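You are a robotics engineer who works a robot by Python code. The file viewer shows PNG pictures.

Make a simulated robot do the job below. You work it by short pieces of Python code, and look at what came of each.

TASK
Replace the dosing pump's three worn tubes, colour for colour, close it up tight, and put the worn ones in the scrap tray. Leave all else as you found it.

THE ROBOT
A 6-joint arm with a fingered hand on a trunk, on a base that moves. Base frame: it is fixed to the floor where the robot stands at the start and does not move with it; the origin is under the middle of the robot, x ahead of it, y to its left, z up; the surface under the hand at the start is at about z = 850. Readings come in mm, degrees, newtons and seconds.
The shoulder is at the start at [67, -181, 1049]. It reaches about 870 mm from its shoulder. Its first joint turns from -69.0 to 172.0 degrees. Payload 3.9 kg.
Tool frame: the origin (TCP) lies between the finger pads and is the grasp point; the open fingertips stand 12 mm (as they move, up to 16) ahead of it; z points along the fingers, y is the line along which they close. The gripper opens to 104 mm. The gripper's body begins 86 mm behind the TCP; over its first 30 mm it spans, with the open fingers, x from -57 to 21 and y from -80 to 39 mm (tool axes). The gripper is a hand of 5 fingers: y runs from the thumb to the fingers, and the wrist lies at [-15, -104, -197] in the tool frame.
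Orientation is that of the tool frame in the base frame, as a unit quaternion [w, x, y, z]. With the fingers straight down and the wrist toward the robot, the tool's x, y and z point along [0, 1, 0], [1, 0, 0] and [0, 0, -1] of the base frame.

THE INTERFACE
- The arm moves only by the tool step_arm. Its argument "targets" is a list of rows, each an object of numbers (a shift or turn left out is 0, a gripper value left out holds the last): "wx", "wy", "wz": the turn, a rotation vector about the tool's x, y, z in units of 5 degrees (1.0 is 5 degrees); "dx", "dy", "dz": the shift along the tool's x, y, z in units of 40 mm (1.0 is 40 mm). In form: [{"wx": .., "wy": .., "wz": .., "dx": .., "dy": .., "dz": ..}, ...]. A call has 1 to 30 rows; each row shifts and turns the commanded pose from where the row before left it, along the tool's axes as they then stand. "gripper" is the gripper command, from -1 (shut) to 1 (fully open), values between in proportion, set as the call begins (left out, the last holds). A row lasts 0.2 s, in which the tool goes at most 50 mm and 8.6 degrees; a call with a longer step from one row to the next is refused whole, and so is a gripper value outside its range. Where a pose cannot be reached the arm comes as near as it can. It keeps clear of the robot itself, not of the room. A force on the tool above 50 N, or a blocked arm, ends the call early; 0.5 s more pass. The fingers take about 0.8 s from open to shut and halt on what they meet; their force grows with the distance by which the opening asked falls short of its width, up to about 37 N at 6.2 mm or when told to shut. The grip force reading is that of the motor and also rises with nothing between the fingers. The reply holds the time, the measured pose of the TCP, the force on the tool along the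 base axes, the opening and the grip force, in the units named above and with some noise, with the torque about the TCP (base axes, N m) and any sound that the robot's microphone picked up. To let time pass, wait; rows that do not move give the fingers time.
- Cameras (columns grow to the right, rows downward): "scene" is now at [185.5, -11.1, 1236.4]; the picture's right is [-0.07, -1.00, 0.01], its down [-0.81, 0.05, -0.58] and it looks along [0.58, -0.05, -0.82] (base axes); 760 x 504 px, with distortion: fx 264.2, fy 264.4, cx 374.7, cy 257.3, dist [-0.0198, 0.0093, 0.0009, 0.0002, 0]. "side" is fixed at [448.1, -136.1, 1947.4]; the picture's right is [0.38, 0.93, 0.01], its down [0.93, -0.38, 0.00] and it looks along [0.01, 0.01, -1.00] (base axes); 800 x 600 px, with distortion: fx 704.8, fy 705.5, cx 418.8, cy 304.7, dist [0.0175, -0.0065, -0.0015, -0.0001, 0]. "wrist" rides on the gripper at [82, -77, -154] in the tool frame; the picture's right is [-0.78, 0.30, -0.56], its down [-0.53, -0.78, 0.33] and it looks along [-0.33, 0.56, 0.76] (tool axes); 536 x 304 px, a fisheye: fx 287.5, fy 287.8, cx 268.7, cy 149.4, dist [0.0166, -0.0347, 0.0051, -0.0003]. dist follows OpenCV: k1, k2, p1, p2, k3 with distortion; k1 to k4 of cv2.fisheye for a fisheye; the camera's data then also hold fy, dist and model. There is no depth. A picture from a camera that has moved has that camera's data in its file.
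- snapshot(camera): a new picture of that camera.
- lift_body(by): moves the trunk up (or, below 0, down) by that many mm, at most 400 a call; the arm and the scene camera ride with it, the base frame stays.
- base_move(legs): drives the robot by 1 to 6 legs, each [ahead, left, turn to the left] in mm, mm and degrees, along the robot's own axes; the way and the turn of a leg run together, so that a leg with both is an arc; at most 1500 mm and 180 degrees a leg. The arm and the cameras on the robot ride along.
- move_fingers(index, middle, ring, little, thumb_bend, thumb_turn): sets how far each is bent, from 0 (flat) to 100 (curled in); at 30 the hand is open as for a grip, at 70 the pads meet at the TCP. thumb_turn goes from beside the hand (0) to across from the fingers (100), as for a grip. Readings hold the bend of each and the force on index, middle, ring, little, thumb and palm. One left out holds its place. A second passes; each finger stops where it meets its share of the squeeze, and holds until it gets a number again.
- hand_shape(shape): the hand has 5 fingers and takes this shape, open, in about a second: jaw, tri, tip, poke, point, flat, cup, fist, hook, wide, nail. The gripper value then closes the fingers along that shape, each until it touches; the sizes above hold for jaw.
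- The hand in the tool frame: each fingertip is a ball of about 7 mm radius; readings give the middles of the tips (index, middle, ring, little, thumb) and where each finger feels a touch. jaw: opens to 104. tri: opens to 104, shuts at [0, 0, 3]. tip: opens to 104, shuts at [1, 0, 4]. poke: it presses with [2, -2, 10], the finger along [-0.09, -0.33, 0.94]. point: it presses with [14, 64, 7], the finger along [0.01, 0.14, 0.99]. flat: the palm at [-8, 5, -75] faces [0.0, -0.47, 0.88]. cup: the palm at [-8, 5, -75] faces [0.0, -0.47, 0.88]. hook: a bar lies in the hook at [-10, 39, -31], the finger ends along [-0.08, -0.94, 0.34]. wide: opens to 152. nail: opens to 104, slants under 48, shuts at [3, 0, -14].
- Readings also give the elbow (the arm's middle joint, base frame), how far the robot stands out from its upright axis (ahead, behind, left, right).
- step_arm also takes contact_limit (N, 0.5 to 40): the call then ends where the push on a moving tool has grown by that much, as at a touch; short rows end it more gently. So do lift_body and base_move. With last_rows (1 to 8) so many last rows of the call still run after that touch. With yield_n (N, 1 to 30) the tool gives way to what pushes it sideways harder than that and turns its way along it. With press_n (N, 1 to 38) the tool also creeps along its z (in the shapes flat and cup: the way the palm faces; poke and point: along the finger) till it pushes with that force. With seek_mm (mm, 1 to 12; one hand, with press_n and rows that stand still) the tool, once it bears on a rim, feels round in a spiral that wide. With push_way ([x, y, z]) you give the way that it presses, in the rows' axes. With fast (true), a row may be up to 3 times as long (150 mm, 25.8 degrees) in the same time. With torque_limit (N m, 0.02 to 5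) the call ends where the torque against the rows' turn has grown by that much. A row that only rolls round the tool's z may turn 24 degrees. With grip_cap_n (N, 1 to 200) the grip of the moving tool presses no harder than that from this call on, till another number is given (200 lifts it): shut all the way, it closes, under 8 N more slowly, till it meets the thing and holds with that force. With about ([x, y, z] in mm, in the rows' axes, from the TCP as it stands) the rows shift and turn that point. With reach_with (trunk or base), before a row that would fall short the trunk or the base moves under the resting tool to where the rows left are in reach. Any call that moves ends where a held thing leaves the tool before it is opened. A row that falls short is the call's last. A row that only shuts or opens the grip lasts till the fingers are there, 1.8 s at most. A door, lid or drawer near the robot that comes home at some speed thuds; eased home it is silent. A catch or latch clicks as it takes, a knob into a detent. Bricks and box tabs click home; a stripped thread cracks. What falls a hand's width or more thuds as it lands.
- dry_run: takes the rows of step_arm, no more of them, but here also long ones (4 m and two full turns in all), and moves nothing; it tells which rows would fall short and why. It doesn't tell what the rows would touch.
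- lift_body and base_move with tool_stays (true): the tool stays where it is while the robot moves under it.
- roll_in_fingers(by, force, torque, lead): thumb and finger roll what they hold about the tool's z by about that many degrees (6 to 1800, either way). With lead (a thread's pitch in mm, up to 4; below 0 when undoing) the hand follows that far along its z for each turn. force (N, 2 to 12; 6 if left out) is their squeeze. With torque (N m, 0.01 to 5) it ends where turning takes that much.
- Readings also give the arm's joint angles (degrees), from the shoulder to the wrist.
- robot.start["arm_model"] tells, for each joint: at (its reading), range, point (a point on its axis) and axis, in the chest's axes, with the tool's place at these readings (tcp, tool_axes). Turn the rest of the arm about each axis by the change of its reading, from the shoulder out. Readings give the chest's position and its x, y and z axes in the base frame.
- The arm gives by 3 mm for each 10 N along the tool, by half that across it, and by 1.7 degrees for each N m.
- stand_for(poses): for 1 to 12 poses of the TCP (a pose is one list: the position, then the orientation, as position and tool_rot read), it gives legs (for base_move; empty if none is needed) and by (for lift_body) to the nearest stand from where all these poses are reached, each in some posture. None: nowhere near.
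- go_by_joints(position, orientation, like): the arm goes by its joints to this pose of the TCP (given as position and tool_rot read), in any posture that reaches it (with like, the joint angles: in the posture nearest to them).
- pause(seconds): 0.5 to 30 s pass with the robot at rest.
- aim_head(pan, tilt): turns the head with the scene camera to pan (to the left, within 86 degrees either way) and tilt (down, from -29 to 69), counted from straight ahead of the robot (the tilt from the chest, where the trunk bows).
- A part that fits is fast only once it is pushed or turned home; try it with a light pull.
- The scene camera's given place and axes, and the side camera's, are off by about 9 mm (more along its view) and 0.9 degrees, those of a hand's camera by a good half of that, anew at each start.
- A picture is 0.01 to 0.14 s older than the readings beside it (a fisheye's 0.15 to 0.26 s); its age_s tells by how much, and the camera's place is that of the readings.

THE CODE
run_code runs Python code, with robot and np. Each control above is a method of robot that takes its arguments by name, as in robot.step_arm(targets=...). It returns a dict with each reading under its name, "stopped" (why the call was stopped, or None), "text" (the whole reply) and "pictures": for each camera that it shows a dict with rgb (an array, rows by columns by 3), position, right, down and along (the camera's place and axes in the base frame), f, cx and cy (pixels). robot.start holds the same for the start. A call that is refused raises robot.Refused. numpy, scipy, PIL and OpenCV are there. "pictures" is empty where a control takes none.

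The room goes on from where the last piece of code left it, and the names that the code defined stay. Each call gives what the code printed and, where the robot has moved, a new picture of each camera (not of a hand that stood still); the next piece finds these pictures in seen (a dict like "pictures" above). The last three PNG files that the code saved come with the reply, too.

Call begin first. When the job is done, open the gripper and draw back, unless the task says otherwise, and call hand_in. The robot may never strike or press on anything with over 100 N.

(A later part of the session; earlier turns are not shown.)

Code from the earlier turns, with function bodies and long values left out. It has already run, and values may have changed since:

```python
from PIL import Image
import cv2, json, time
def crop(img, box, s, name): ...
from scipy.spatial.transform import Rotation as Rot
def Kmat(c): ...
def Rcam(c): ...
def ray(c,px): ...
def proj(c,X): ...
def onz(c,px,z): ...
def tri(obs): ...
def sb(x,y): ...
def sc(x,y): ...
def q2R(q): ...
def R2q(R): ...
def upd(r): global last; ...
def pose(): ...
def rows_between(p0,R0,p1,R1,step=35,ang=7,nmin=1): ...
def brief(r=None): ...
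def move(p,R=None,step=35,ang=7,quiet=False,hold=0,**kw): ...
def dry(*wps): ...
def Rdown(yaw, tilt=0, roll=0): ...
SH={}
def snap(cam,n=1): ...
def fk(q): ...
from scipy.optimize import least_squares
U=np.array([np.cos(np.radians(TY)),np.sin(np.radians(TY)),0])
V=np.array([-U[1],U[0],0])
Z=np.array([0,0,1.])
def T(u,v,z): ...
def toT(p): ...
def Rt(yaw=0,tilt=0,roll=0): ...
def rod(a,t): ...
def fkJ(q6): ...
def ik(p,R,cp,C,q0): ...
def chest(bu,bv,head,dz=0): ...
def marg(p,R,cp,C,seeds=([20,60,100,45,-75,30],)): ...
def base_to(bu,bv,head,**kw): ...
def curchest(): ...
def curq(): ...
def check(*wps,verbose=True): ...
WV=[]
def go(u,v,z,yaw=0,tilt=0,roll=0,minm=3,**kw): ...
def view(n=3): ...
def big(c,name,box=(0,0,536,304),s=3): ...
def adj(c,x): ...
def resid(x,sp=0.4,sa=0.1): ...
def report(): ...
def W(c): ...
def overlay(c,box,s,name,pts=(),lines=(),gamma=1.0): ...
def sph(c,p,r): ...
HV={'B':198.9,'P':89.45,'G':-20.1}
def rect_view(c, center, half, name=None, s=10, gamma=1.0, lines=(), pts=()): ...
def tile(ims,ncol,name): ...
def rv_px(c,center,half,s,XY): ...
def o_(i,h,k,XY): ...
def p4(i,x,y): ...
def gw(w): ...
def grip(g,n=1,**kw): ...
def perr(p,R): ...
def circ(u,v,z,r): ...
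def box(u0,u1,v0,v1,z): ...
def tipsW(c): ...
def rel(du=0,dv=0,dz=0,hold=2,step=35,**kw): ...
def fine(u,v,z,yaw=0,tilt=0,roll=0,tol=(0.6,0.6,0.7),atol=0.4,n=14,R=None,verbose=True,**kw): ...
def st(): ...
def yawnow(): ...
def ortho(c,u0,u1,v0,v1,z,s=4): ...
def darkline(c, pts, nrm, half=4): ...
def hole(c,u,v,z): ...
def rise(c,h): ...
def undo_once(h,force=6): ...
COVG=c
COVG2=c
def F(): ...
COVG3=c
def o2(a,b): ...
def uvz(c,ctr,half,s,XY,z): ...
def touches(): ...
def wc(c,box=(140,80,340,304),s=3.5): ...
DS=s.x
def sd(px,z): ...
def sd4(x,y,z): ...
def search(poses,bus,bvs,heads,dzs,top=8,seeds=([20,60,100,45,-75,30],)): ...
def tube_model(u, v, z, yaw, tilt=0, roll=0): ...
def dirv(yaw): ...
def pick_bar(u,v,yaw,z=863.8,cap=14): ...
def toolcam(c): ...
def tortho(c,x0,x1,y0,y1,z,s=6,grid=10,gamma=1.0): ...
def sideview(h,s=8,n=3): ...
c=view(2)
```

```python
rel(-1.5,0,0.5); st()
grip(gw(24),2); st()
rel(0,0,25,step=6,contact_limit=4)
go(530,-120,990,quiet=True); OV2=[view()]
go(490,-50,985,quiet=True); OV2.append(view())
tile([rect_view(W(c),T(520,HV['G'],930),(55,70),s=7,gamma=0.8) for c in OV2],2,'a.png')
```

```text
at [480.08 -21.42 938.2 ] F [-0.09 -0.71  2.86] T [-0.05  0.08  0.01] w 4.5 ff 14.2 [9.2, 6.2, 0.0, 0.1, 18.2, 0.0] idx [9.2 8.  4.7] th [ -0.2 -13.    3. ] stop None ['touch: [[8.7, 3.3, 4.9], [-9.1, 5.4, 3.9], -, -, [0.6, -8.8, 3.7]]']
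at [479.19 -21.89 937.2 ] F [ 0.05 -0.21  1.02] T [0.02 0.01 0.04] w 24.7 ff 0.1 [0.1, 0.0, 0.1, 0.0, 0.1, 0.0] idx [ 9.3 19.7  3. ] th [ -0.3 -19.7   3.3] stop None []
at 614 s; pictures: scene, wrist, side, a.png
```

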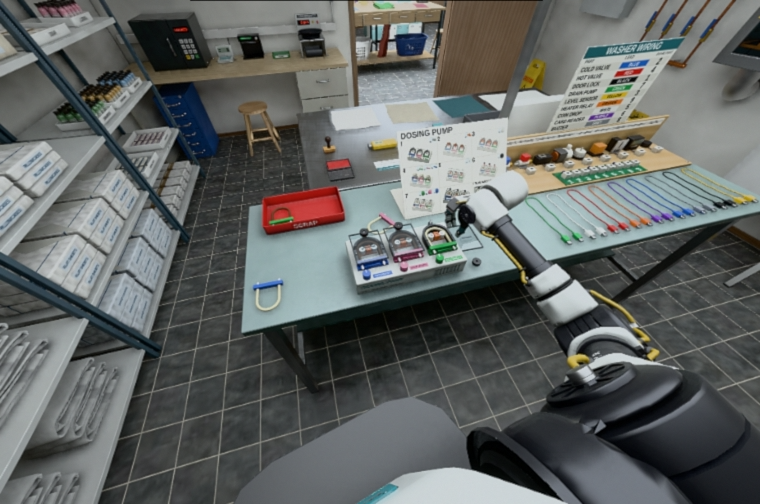

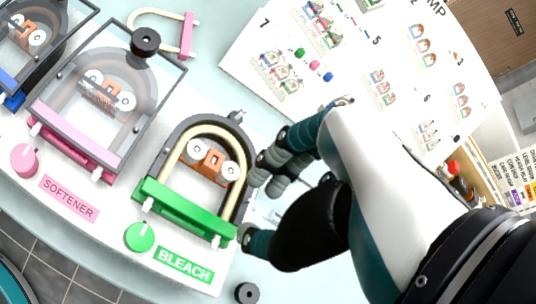

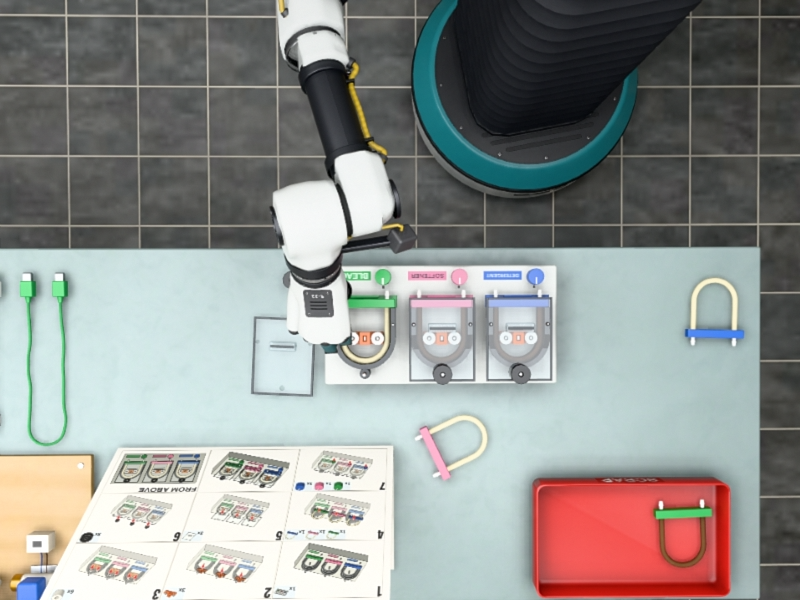

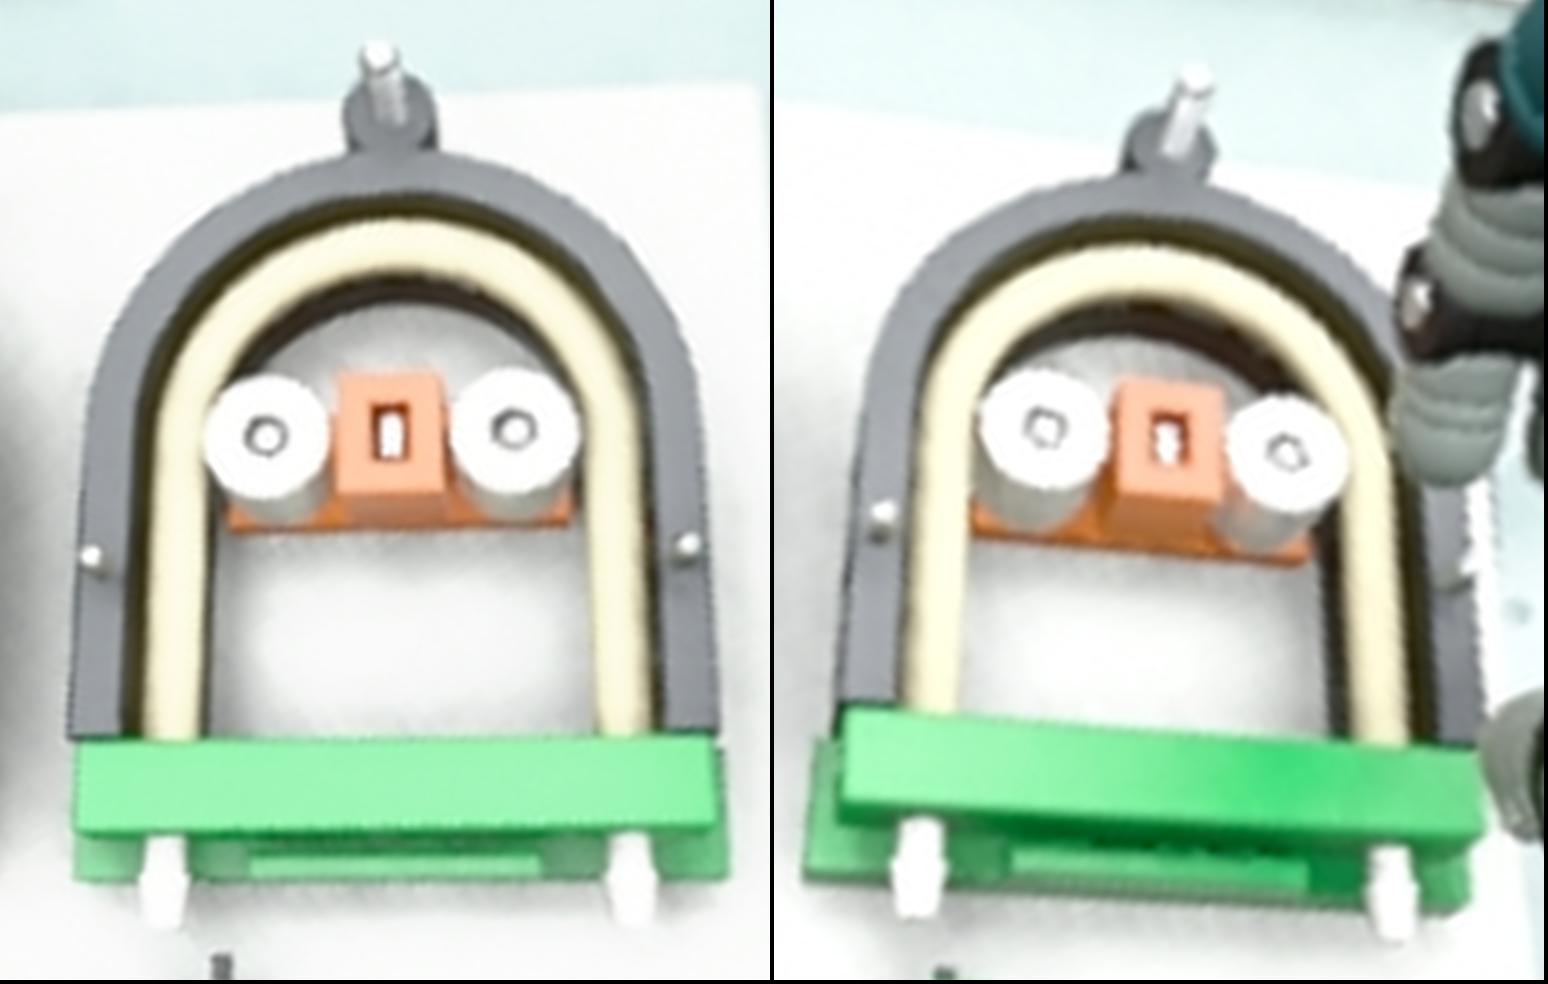

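```python
go(477,-20.5,975,quiet=True)
r=upd(robot.hand_shape(shape='poke')); print(r['fingertips'])
def probe(u,v,z0,depth=14,force=None):
    # fingertip [2,-2,10] of the poke shape over (u,v)
    fine(u+2,v-2,z0,tol=(0.8,0.8,1.5),n=5,verbose=False)
    r=rel(0,0,-depth,step=1.5,contact_limit=3); z=toT(pose()[0])[2]; upd(robot.pause(seconds=0.5)); out=[(round(z,1),round(F()[2],1))]
    if force:
        for i in range(8):
            rel(0,0,-0.8,hold=3); out.append((round(toT(pose()[0])[2],1),round(F()[2],1)))
            if F()[2]>force: break
    print((u,v),[(float(a),float(b)) for a,b in out],bool(r['stopped'])); touches(); st()
    rel(0,0,z0-z+4,step=5)
probe(477,-20.5,953,force=6)
probe(495,-20.5+40,953,force=3)
```

```text
[[1.9, 3.9, 3.6], [-8.6, -3.8, -43.9], [-25.1, -6.5, -51.8], [-39.0, -9.1, -55.5], [10.5, -1.2, -39.9]]
(477, -20.5) [(945.7, 0.5), (946.1, 3.2), (945.9, 5.2), (946.0, 6.3)] True
['touch: [[5.8, 2.9, 10.9], -, -, -, -]'] [[2.4, -0.5, 2.9], [-9.0, -2.9, -46.6], [5.5, -3.3, -41.5]]
at [478.87 -20.83 946.  ] F [-1.15 -0.84  6.26] T [-0.01 -0.01  0.04] w 0.0 ff 0.1 [7.3, 0.0, 0.0, 0.0, 0.0, 0.1] idx [ 2.4 -0.5  2.9] th [  5.5  -3.3 -41.5] stop None ['touch: [[5.8, 2.9, 10.9], -, -, -, -]']
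(495, 19.5) [(948.7, 1.1), (947.1, 2.1), (946.1, 3.4)] True
['touch: [[4.6, 2.5, 10.2], -, -, -, -]'] [[3.1, -0.7, 3.3], [-9.0, -2.9, -46.6], [5.5, -3.3, -41.5]]
at [498.04  16.9  946.1 ] F [ 0.5  -0.54  3.44] T [-0.02 -0.02  0.01] w 0.0 ff 0.1 [2.2, 0.0, 0.0, 0.0, 0.0, 0.0] idx [ 3.1 -0.7  3.3] th [  5.5  -3.3 -41.5] stop None ['touch: [[4.6, 2.5, 10.2], -, -, -, -]']
at 634 s; pictures: scene, wrist, side
```

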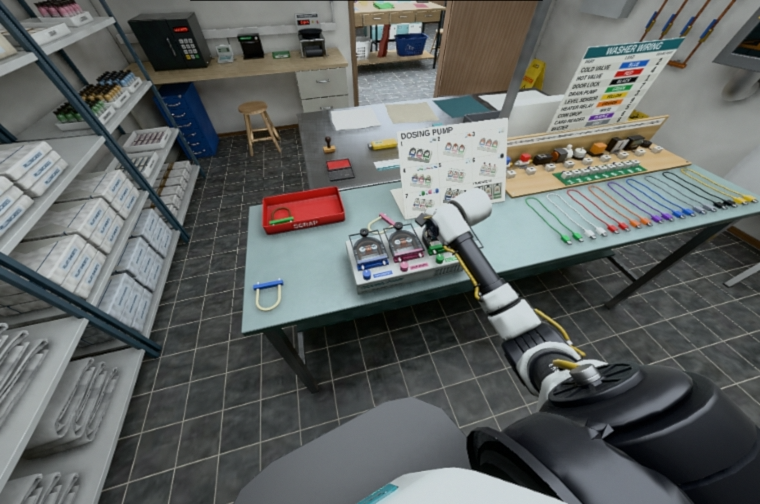

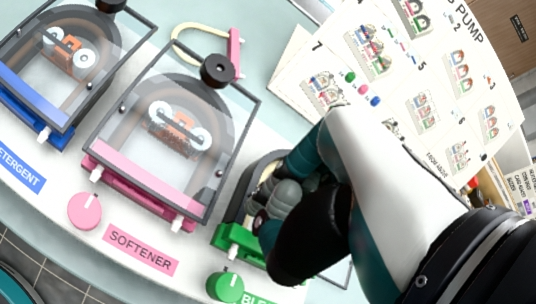

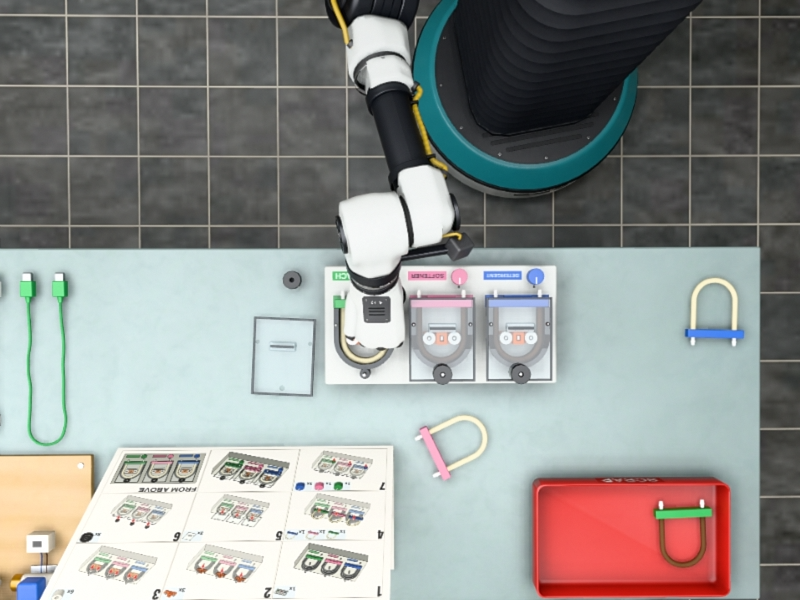

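```python
go(520,-60,990,quiet=True); upd(robot.hand_shape(shape='tri')); grip(gw(30))
HANDPOLY=np.array([(236,190),(250,158),(268,131),(298,117),(333,100),(536,100),(536,304),(345,304),(345,262),(300,270),(280,268),(238,240)],np.int32)
HANDPOLY_OPEN=np.array([(240,170),(255,145),(275,120),(300,112),(333,100),(536,100),(536,304),(345,304),(345,262),(300,278),(275,278),(232,248),(232,222),(270,215),(280,198),(262,198)],np.int32)
def mask_of(poly):
    m=np.zeros((304,536),np.uint8); cv2.fillPoly(m,[poly],1); return m
def cover_pts(n=26):
    # cover frame: origin under the rib's middle at frame height; x along u, y along v
    a,b,w=-41.75,74.85,45.6; P=[];Tn=[]
    for t in np.linspace(0.05,0.95,n):
        for s in (w,-w): P.append([a+(b-a)*t,s,0]);Tn.append([1,0,0])
        for s in (a,b): P.append([s,w*(2*t-1),0]);Tn.append([0,1,0])
    return np.array(P),np.array(Tn,float)
TB=np.stack([U,V,Z],1)
def xf(x,P):  # x = u,v,z,yaw,pitch(nose down +),roll(left up +) in the table frame
    R=Rot.from_euler('ZYX',x[3:6],degrees=True).as_matrix(); return (np.asarray(P)@R.T+x[:3])@TB.T
def ridge(gray,q,nr,half):
    ts=np.linspace(-half-2.5,half+2.5,int((2*half+5)*4)+1); tn=np.array([-nr[1],nr[0]])
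    S=(q[None,None,:]+ts[None,:,None]*nr+np.array([-1,0,1.])[:,None,None]*tn).astype(np.float32)
    g=cv2.remap(gray,S[...,0],S[...,1],cv2.INTER_CUBIC).mean(0)
    sc=np.minimum(g[:-20],g[20:])-g[10:-10]; k=sc.argmax()+10
    if sc.max()<25: return None
    k=k-6+g[k-6:k+7].argmin(); L=g[max(k-16,0):k].max(); Rr=g[k:k+17].max()
    i=k
    while i>0 and g[i]<(L+g[k])/2: i-=1
    j=k
    while j<len(g)-1 and g[j]<(Rr+g[k])/2: j+=1
    ti=np.interp((L+g[k])/2,[g[i+1],g[i]],[ts[i+1],ts[i]]); tj=np.interp((Rr+g[k])/2,[g[j-1],g[j]],[ts[j-1],ts[j]])
    if tj-ti>7: return None
    return (ti+tj)/2
def fit_cover(cw,x0,poly=HANDPOLY,prior=(20,20,20,10,10,10),halves=(7,4,2,2)):
    gray=np.asarray(cw['rgb']).astype(np.float32).mean(2); m=mask_of(poly); P,Tn=cover_pts(); x=np.array(x0,float); x0=x.copy()
    for half in halves:
        q=proj(cw,xf(x,P)); t=proj(cw,xf(x,P+Tn))-q; t/=np.linalg.norm(t,axis=1)[:,None]; nr=np.stack([-t[:,1],t[:,0]],1); ks=[];tg=[]
        for k in range(len(P)):
            if not(4<q[k,0]<531 and 4<q[k,1]<299) or m[int(q[k,1]),int(q[k,0])]: continue
            o=ridge(gray,q[k],nr[k],half)
            if o is not None: ks.append(k);tg.append(q[k]+o*nr[k])
        tg=np.array(tg)
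        s=least_squares(lambda x:np.r_[((proj(cw,xf(x,P[ks]))-tg)*nr[ks]).sum(1)/0.25,(x-x0)/np.array(prior)],x,loss='soft_l1'); x=s.x
    sd_=np.sqrt(np.diag(np.linalg.inv(s.jac.T@s.jac)))
    return x,len(ks),round(float(np.median(np.abs(s.fun[:-6]))*0.25),2),sd_
def cover_lines(x):
    a,b,w=-41.75,74.85,45.6; C=np.array([[a,-w,0],[b,-w,0],[b,w,0],[a,w,0],[a,-w,0]])
    return [xf(x,np.concatenate([np.linspace(C[i],C[i+1],12) for i in range(4)])),xf(x,[[0,-18,16],[0,18,16]])]
print('seated G in hand',fit_cover(W(COVG),[512.6,-20.1,938.5,0,0,0]))
print('seated P same picture',fit_cover(W(COVG),[512.6,89.45,938.5,0,0,0]))
print('lifted',fit_cover(W(COVG2),[512,-19,981,0,0,0]))
for i,h in [(2,'G'),(2,'P'),(3,'P'),(3,'B'),(6,'P')]: print(i,h,fit_cover(W(WV[i]),[512.6,HV[h],938.5,0,0,0],poly=HANDPOLY_OPEN))
go(548,-170,930,-2,quiet=True); c=view(); CV1=c
x=fit_cover(W(c),[544,-148.5,852.3,-2,0,0],poly=HANDPOLY_OPEN,prior=(20,20,.5,10,.2,.2)); print('parked',x); XP=x[0]
overlay(W(c),(100,80,340,304),4,'a.png',lines=cover_lines(XP))
```

```text
seated G in hand (array([507.7 , -19.62, 939.15,  -1.33,  -0.44,  -3.01]), 48, 0.24, array([0.19, 0.16, 0.5 , 0.12, 0.47, 0.63]))
seated P same picture (array([508.73,  89.09, 936.68,  -0.27,  -1.5 ,   0.25]), 62, 0.3, array([0.15, 0.24, 0.61, 0.24, 0.39, 0.39]))
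lifted (array([510.37, -20.6 , 979.34,  -0.94,   3.71,  -1.78]), 57, 0.12, array([0.12, 0.12, 0.37, 0.09, 0.27, 0.38]))
2 G (array([510.61, -20.27, 939.13,   0.28,  -1.08,   1.46]), 71, 0.18, array([0.14, 0.08, 0.43, 0.11, 0.31, 0.36]))
2 P (array([511.15,  90.12, 936.77,  -0.91,  -2.71,  -1.36]), 69, 0.19, array([0.15, 0.16, 0.75, 0.16, 0.47, 0.31]))
3 P (array([512.17,  88.94, 934.49,   0.37,  -3.41,   0.4 ]), 70, 0.16, array([0.21, 0.09, 0.67, 0.1 , 0.53, 0.4 ]))
3 B (array([511.15, 199.4 , 937.14,  -0.67,  -2.38,  -1.39]), 83, 0.16, array([0.11, 0.12, 0.34, 0.12, 0.24, 0.26]))
6 P (array([512.33,  89.71, 934.18,  -0.33,  -3.17,  -0.24]), 84, 0.11, array([0.08, 0.08, 0.32, 0.08, 0.46, 0.55]))
parked (array([ 542.52, -150.27,  851.56,   -2.76,    0.36,    0.1 ]), 90, 0.06, array([0.06, 0.06, 0.25, 0.06, 0.16, 0.18]))
at 641 s; pictures: scene, wrist, side, a.png
```

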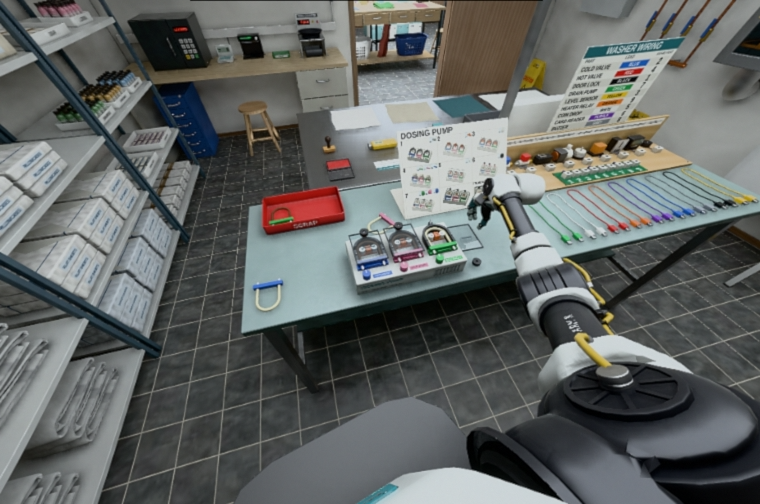

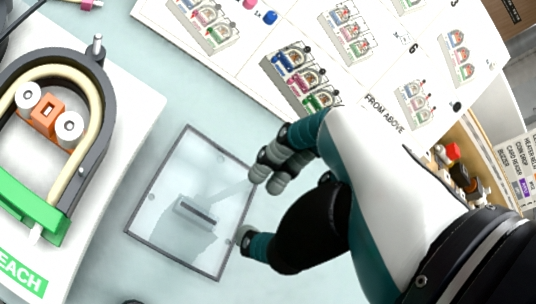

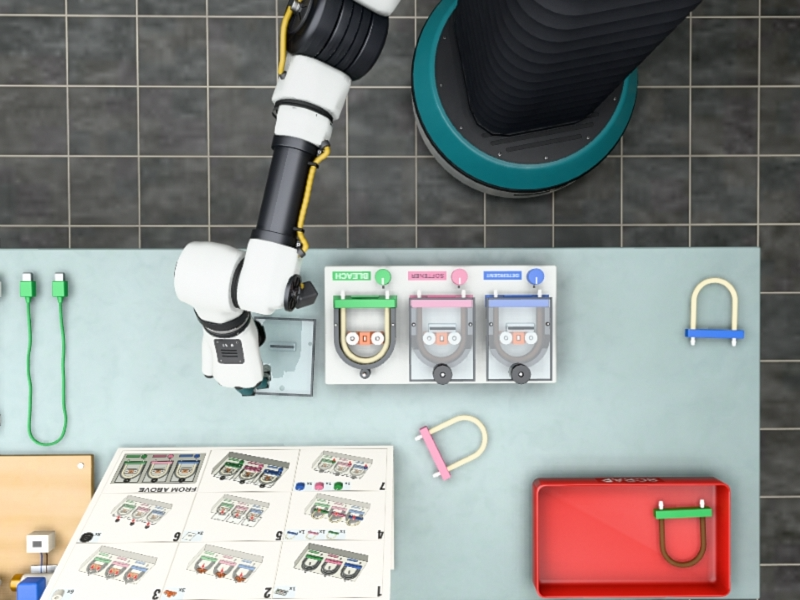

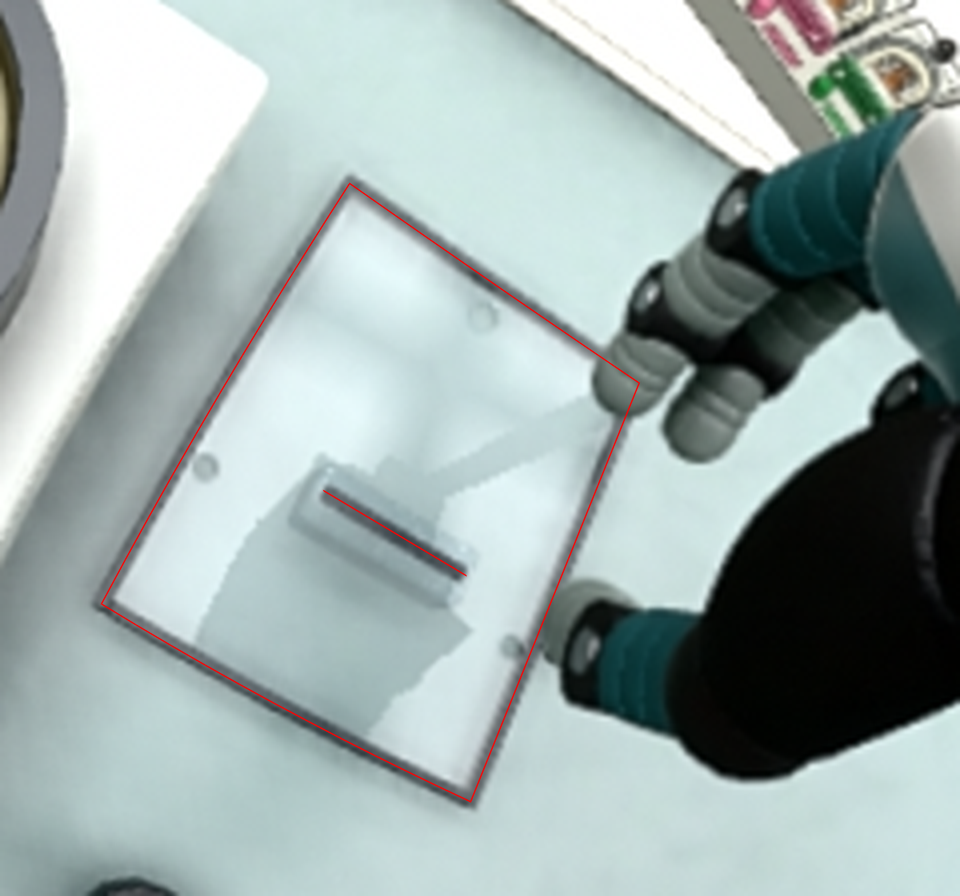

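```python
def pick_cover(x,z=868.0,tilt=-6):
    f,l=dirv(x[3]); q=x[:2]+f*0.6
    grip(gw(30))
    go(*q,900,x[3],tilt,quiet=True)
    fine(*q,884,x[3],tilt,tol=(1,1,1.5),n=6,verbose=False)
    fine(*q,z,x[3],tilt,contact_limit=3,tol=(0.8,0.8,0.6),n=8); st()
    grip(-1,5,grip_cap_n=6); grip(-1,3,grip_cap_n=14); st(); touches()
def x2M(x):
    M=np.eye(4); M[:3,:3]=TB@Rot.from_euler('ZYX',x[3:6],degrees=True).as_matrix(); M[:3,3]=TB@np.array(x[:3]); return M
def M2x(M): return np.r_[TB.T@M[:3,3],Rot.from_matrix(TB.T@M[:3,:3]).as_euler('ZYX',degrees=True)]
def toolM(c=None):
    p,R=pose() if c is None else c['tool']; M=np.eye(4); M[:3,:3]=R; M[:3,3]=p; return M
pick_cover(XP)
c=view(); x=fit_cover(W(c),XP,prior=(20,20,.7,10,.5,.5)); print('gripped',x); INH=np.linalg.inv(toolM(c))@x2M(x[0])
rel(0,0,8,step=3); rel(0,0,32,step=8); st()
c=view(); x=fit_cover(W(c),M2x(toolM(c)@INH)); print('lifted',x,'expected',M2x(toolM(c)@INH)); INH=np.linalg.inv(toolM(c))@x2M(x[0])
overlay(W(c),(120,80,340,304),4,'a.png',lines=cover_lines(x[0]))
```

```text
fine 5 at [ 543.13 -151.04  868.  ] err [-0.    0.74  0.  ] [ 0.01 -0.02  0.03] F [ 0.25 -0.59  2.53] None
at [ 543.13 -151.04  868.  ] F [ 0.25 -0.59  2.53] T [-0.01  0.05  0.02] w 30.8 ff 0.1 [0.0, 0.0, 0.1, 0.0, 2.3, 0.0] idx [ 9.2 21.5  3.5] th [ -0.3 -22.6   2.7] stop None ['touch: [-, -, -, -, [4.1, -25.7, 12.0]]']
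at [ 543.06 -151.39  867.  ] F [-0.32 -0.02  0.95] T [0. 0. 0.] w 9.8 ff 14.3 [7.0, 6.9, 0.0, 0.0, 14.1, 0.0] idx [ 8.4 11.6  4.4] th [ -0.2 -12.9   2.4] stop None ['touch: [[7.8, 6.0, 2.4], [-9.3, 6.1, 2.8], -, -, [-0.7, -8.0, 3.2]]']
['touch: [[7.8, 6.0, 2.4], [-9.3, 6.1, 2.8], -, -, [-0.7, -8.0, 3.2]]'] [[8.4, 11.6, 4.4], [-9.3, 11.5, 4.6], [-0.2, -12.9, 2.4]]
gripped (array([ 540.64, -150.11,  853.2 ,   -4.36,    0.73,   -1.24]), 64, 0.09, array([0.13, 0.1 , 0.28, 0.08, 0.18, 0.28]))
at [ 542.99 -149.91  907.8 ] F [ 0.17  0.22 -0.46] T [-0.01  0.05 -0.01] w 9.2 ff 14.5 [6.2, 7.3, 0.0, 0.0, 13.4, 0.1] idx [ 8.8 11.2  3.5] th [ -0.2 -12.9   2.4] stop None ['touch: [[9.1, 6.1, 2.6], [-8.8, 5.8, 2.6], -, -, [0.7, -8.0, 3.3]]']
lifted (array([ 540.55, -149.52,  890.54,   -4.8 ,   -0.69,   -2.99]), 59, 0.28, array([0.19, 0.14, 0.41, 0.09, 0.33, 0.47])) expected [ 540.69 -148.37  893.9    -4.36    0.73   -1.24]
at 654 s; pictures: scene, wrist, side, a.png
```

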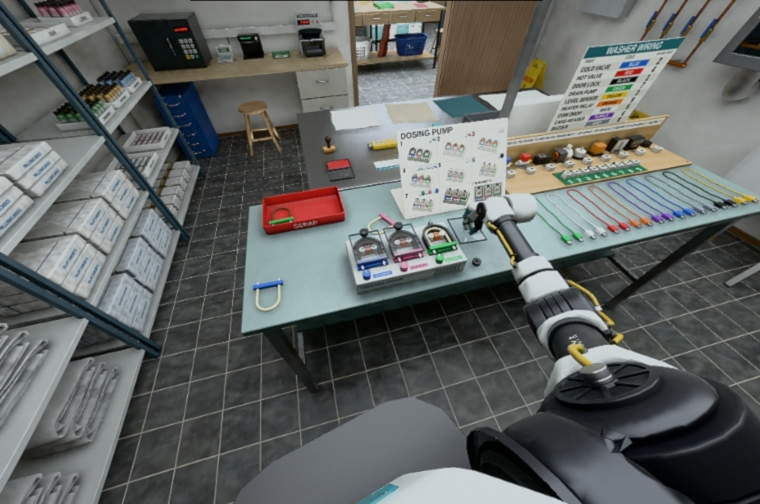

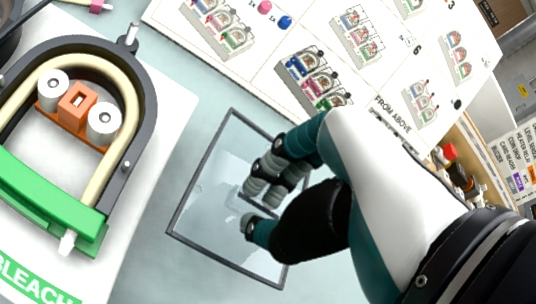

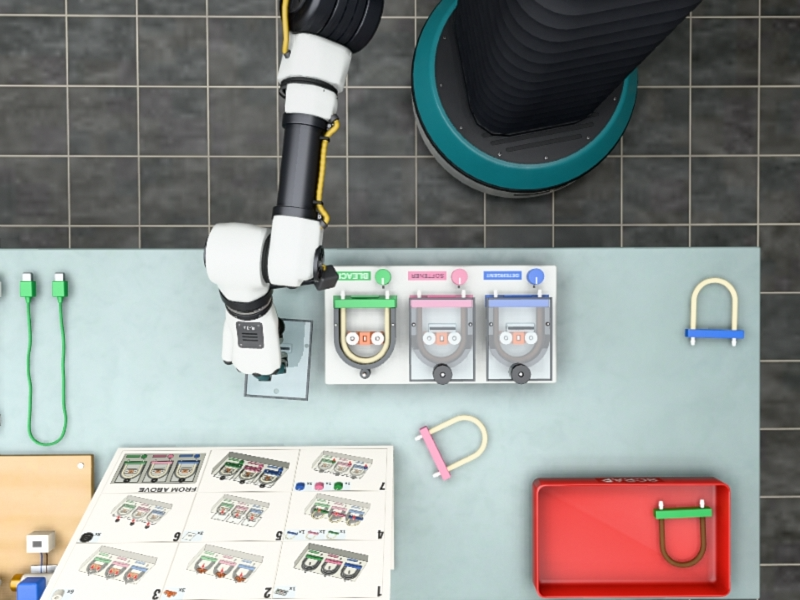

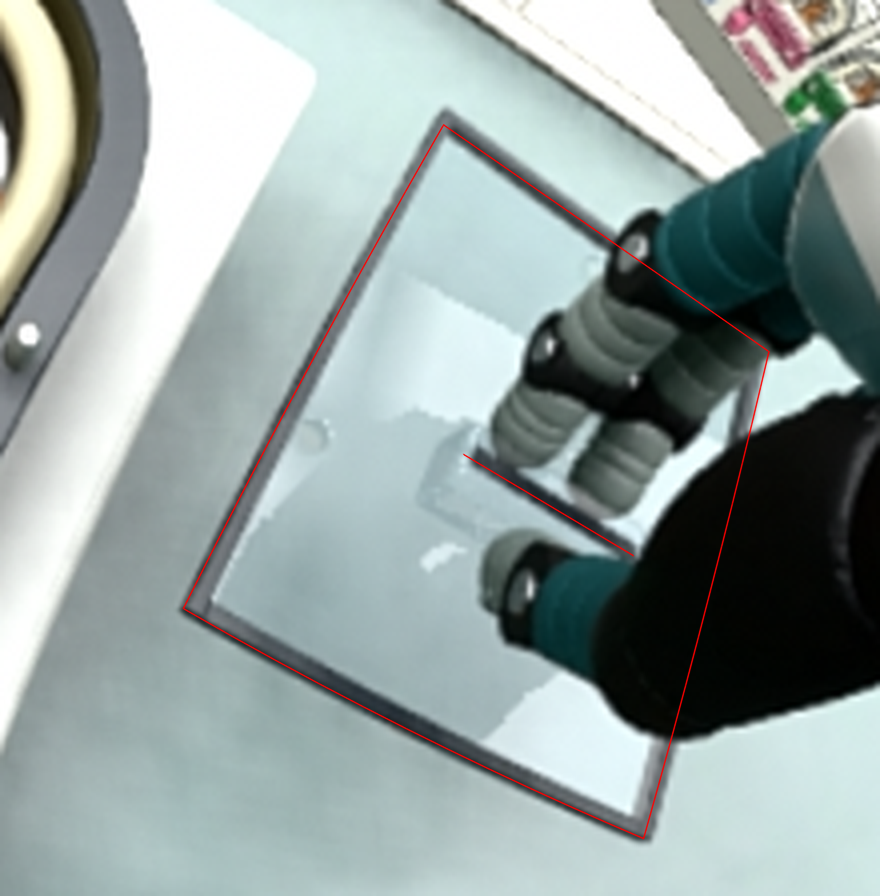

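```python
CA,CB,CW,CH=-43.3,76.4,47.1,2.0
def outline_pts(x,campos,n=26):
    M=x2M(x); o=np.linalg.inv(M)@np.r_[campos,1]; P=[];N=[]
    for t in np.linspace(0.05,0.95,n):
        for p,nn in (([CA+(CB-CA)*t,CW],[0,1]),([CA+(CB-CA)*t,-CW],[0,-1]),([CA,CW*(2*t-1)],[-1,0]),([CB,CW*(2*t-1)],[1,0])):
            facing=(o[:2]-p)@np.array(nn)>0; P.append(p+[-CH if facing else CH]); N.append(nn+[0])
    return np.array(P),np.array(N,float)
def outer_edge(gray,q,nr,half,inw):
    ts=np.arange(-half-inw,half+2.01,0.25); tn=np.array([-nr[1],nr[0]])
    S=(q[None,None,:]+ts[None,:,None]*nr+np.array([-1,0,1.])[:,None,None]*tn).astype(np.float32)
    g=cv2.remap(gray,S[...,0],S[...,1],cv2.INTER_CUBIC).mean(0); d=g[4:]-g[:-4]; tt=ts[2:-2]
    ok=np.abs(tt)<=half; k=np.where(ok,d,-1e9).argmax()
    if d[k]<22 or k<1 or k>len(d)-2: return None
    den=d[k-1]-2*d[k]+d[k+1]
    return tt[k]+(0.25*0.5*(d[k-1]-d[k+1])/den if den<-1e-6 else 0)
def fit_outline(cw,x0,mask=None,prior=(20,20,20,10,10,10),halves=(6,3,1.5,1.5)):
    gray=np.asarray(cw['rgb']).astype(np.float32).mean(2); H,Wd=gray.shape; x=np.array(x0,float); x0=x.copy()
    for half in halves:
        P,N=outline_pts(x,cw['position']); Tn=np.stack([-N[:,1],N[:,0],N[:,2]],1)
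        q=proj(cw,xf(x,P)); t=proj(cw,xf(x,P+Tn))-q; t/=np.linalg.norm(t,axis=1)[:,None]; nr=np.stack([-t[:,1],t[:,0]],1)
        nr*=np.sign(((proj(cw,xf(x,P+N))-q)*nr).sum(1))[:,None]; ks=[];tg=[]
        for k in range(len(P)):
            if not(4<q[k,0]<Wd-5 and 4<q[k,1]<H-5) or (mask is not None and mask[int(q[k,1]),int(q[k,0])]): continue
            o=outer_edge(gray,q[k],nr[k],half,2)
            if o is not None: ks.append(k);tg.append(q[k]+o*nr[k])
        tg=np.array(tg)
        s=least_squares(lambda x:np.r_[((proj(cw,xf(x,P[ks]))-tg)*nr[ks]).sum(1)/0.2,(x-x0)/np.array(prior)],x,loss='cauchy'); x=s.x
    return x,[int(np.sum(np.array(ks)%4==j)) for j in range(4)],round(float(np.median(np.abs(s.fun[:-6]))*0.2),2)
MH=mask_of(HANDPOLY); MO=mask_of(HANDPOLY_OPEN)
CL=c
print('parked',fit_outline(W(CV1),XP,MO))
print('on table in hand (earlier)',fit_outline(W(COVG3),XP,MH))
print('seated G in hand',fit_outline(W(COVG),[511.6,-20.5,937.5,0,0,0],MH))
print('seated P',fit_outline(W(COVG),[511.6,89,937.5,0,0,0],MH))
print('lifted',fit_outline(W(CL),x[0],MH))
def SDc(d): return adj(d,DS)
for h in 'GPB': print('side seated',h,fit_outline(SDc(SH['d0']),[512.6,HV[h],937.5,0,0,0],prior=(20,20,.05,10,.05,.05),halves=(2.5,1.5,1)))
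d=snap('side',3); print('side now',fit_outline(SDc(d),[541,-149,892.5,-4.5,0,0],prior=(20,20,.05,10,.05,.05),halves=(3,1.5,1)))
```

```text
parked (array([ 542.69, -150.2 ,  851.  ,   -2.87,    0.53,   -0.23]), [26, 15, 26, 20], 0.06)
on table in hand (earlier) (array([ 542.25, -151.51,  850.22,   -2.88,    0.54,    0.05]), [26, 3, 26, 10], 0.05)
seated G in hand (array([508.16, -20.11, 939.03,  -1.19,   0.09,  -1.06]), [26, 3, 8, 11], 0.16)
seated P (array([508.26,  88.79, 938.16,   0.12,   1.16,   0.31]), [16, 23, 13, 18], 0.07)
lifted (array([ 541.84, -150.28,  889.44,   -4.11,    0.05,   -0.06]), [26, 3, 26, 11], 0.05)
side seated G (array([512.24, -19.91, 937.51,  -0.16,  -0.01,  -0.  ]), [26, 26, 26, 22], 0.06)
side seated P (array([512.5 ,  89.83, 937.5 ,  -0.19,   0.  ,  -0.  ]), [18, 20, 18, 22], 0.05)
side seated B (array([512.29, 198.77, 937.5 ,   0.06,   0.  ,  -0.01]), [26, 13, 26, 22], 0.24)
side now (array([ 541.87, -148.53,  892.5 ,   -4.12,    0.01,    0.01]), [26, 8, 16, 26], 0.11)
at 654 s; pictures: none, as the robot has not moved
```

```python
xl=fit_outline(W(CL),x[0],MH)[0]; xl[4]-=0.5; xl[2]=890.3
INH=np.linalg.inv(toolM(CL))@x2M(xl)
SEAT={h:fit_outline(SDc(SH['d0']),[512.6,HV[h],937.5,0,0,0],prior=(20,20,.05,10,.05,.05),halves=(2.5,1.5,1))[0] for h in 'GPB'}
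def cover_to(xt,**kw):
    M=x2M(xt)@np.linalg.inv(INH); return fine(*toT(M[:3,3]),R=M[:3,:3],**kw)
def cover_side(n=3,name=None,h='G'):
    d=snap('side',n); xe=M2x(toolM()@INH); r=fit_outline(SDc(d),xe,prior=(3,3,.05,2,.05,.05),halves=(2.5,1.5,1))
    if name:
        x0={'G':310,'P':388,'B':465}[h]; overlay(SDc(d),(x0,265,x0+110,395),8,name,lines=cover_lines(r[0])[:1])
    print('side',r,'kin',xe); return r[0],xe
rel(0,0,95,step=15); st()
cover_to([512.4,-20.2,985,-0.1,0,0],tol=(2,2,2),atol=1,n=3,step=20)
cover_to([512.4,-20.2,958,-0.1,0,0],tol=(0.7,0.7,1),n=8,contact_limit=3); st()
xs,xe=cover_side(name='a.png')
c=view(); r=fit_outline(W(c),xe,MH); print('wrist',r); overlay(W(c),(120,80,340,304),4,'b.png',lines=cover_lines(r[0]))
```

```text
at [ 542.3 -149.  1002.6] F [-0.13 -0.01 -0.43] T [-0.01  0.01 -0.01] w 8.2 ff 14.0 [6.6, 7.4, 0.0, 0.1, 14.0, 0.0] idx [ 9.3 10.1  4.4] th [ -0.2 -12.9   2.4] stop None ['touch: [[10.0, 5.8, 3.8], [-8.6, 5.8, 3.4], -, -, [-0.1, -8.3, 2.9]]']
t 658.4 p [469.5, -210.3, 1003.6] F [0.0, 0.7, -0.2] T [0.01, -0.01, 0.03] w 0.0 ff 10.8 [0.1, 0.0, 0.1, 0.0, 0.0, 0.1] stop: stopped in row 9: the held thing left the tool; the commanded pose is now the measured one
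fine 0 at [ 514.09  -19.11 1003.6 ] err [-0.3  -0.48 -1.21] [ 0.03  0.06 -0.13] F [-0.62  0.48 -0.74] stopped in row 9: the held thing left the tool; the commanded pose is now the measured one
fine 6 at [513.11 -19.61 974.8 ] err [0.69 0.03 0.59] [ 0.06 -0.1  -0.07] F [ 0.18 -0.23 -0.28] None
at [513.11 -19.61 974.8 ] F [ 0.18 -0.23 -0.28] T [ 0.    0.   -0.04] w 0.0 ff 14.2 [0.1, 0.1, 0.0, 0.0, 0.0, 0.0] idx [7.7 3.6 4.3] th [ 0.1 -3.3  1.7] stop None []
side (array([505.62, -21.88, 957.41,  -6.  ,   0.1 ,  -0.06]), [26, 12, 14, 26], 0.17) kin [511.69 -20.25 957.41  -0.03   0.1   -0.06]
wrist (array([512.25, -21.17, 958.16,   0.11,   0.02,   0.35]), [6, 0, 0, 10], 0.03)
at 665 s; pictures: scene, wrist, side, a.png, b.png
```

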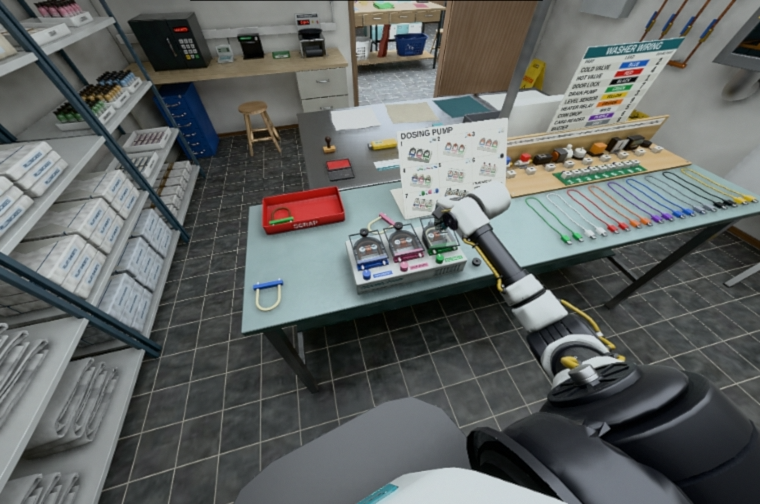

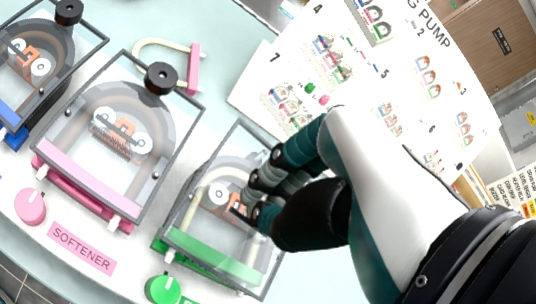

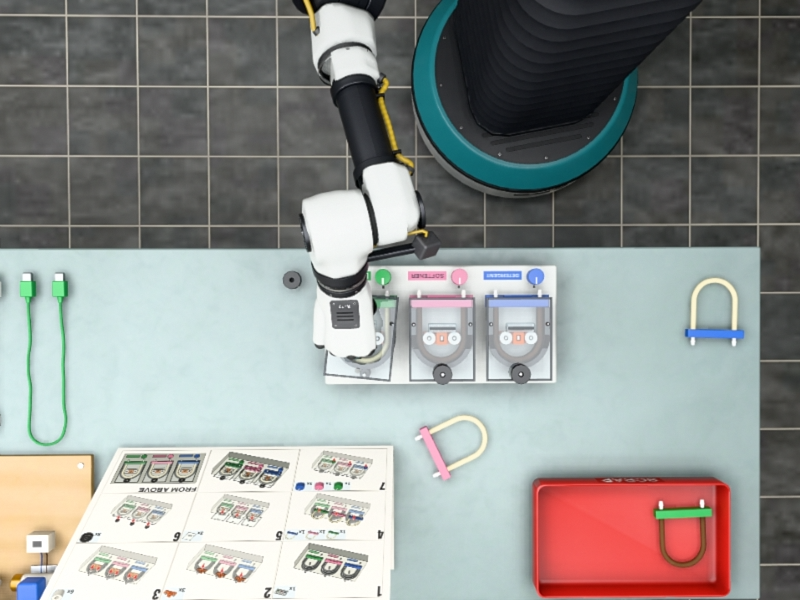

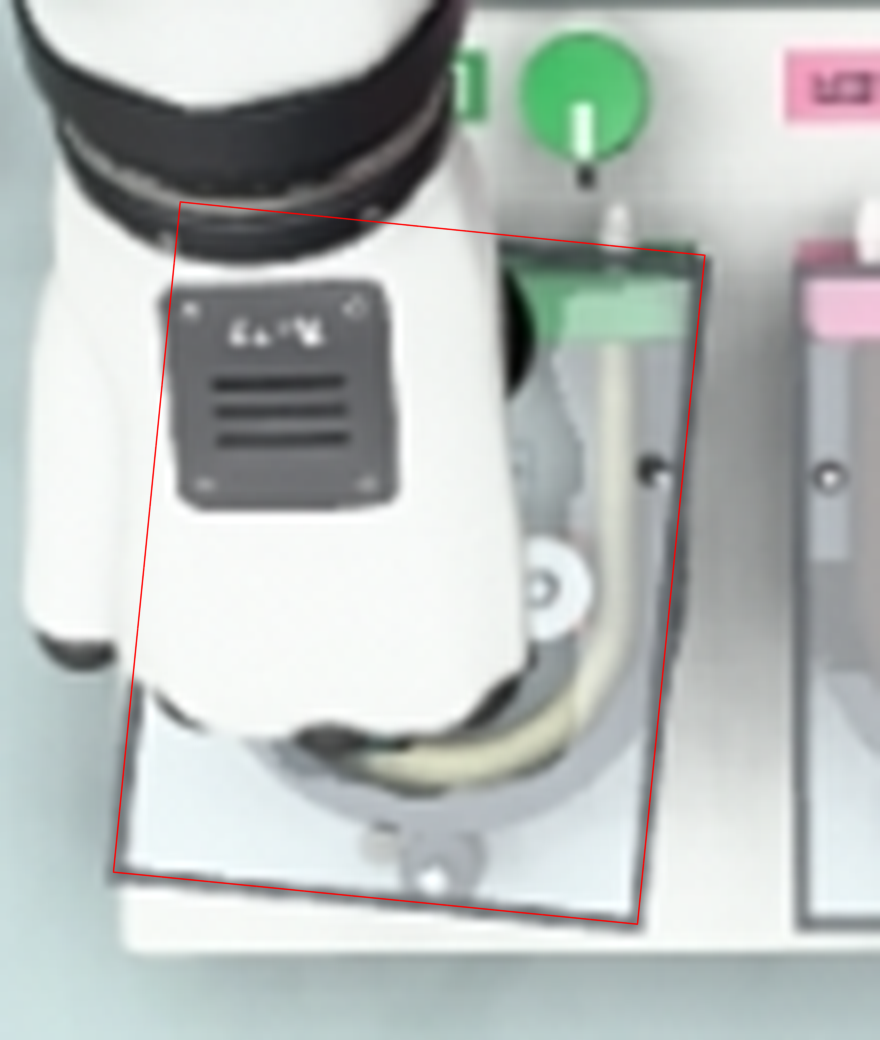

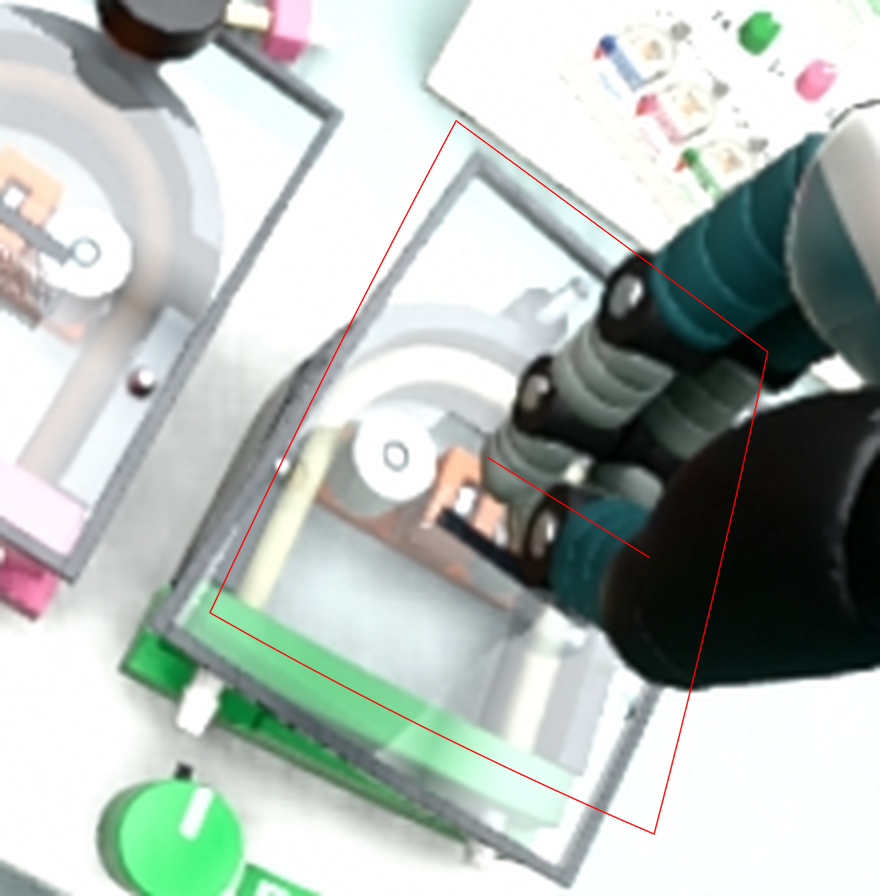

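```python
MISHAP=['green cover slipped from the fingers ~4 cm above its head and landed askew on it']
rel(0,0,30,step=10); grip(gw(30))
go(520,-70,1005,quiet=True); K1=view()
go(500,-30,1010,quiet=True); K2=view()
go(520,-150,1020,quiet=True); K3=view(); d=snap('side',4)
x0=[506,-22,947,-6,-8,0]
for c in (K1,K2,K3): print(fit_outline(W(c),x0,MO))
xs=fit_outline(SDc(d),x0,prior=(20,20,.05,10,.05,.05),halves=(3,1.5,1)); print('side',xs)
tile([rect_view(W(c),T(520,HV['G'],940),(60,75),s=5,lines=cover_lines(fit_outline(W(c),x0,MO)[0])) for c in (K1,K3)],2,'a.png')
crop(d['rgb'],(310,265,420,395),8,'b.png')
```

```text
(array([507.36, -22.91, 943.32,  -6.12,  -6.86,   0.62]), [26, 23, 17, 23], 0.1)
(array([507.47, -22.01, 944.31,  -6.19,  -6.79,   0.47]), [22, 7, 11, 13], 0.1)
(array([506.16, -23.33, 943.06,  -5.75,  -6.83,   1.09]), [16, 26, 21, 26], 0.1)
side (array([506.63, -21.63, 946.99,  -5.82,  -8.  ,   0.  ]), [26, 26, 26, 26], 0.21)
at 672 s; pictures: scene, wrist, side, a.png, b.png
```

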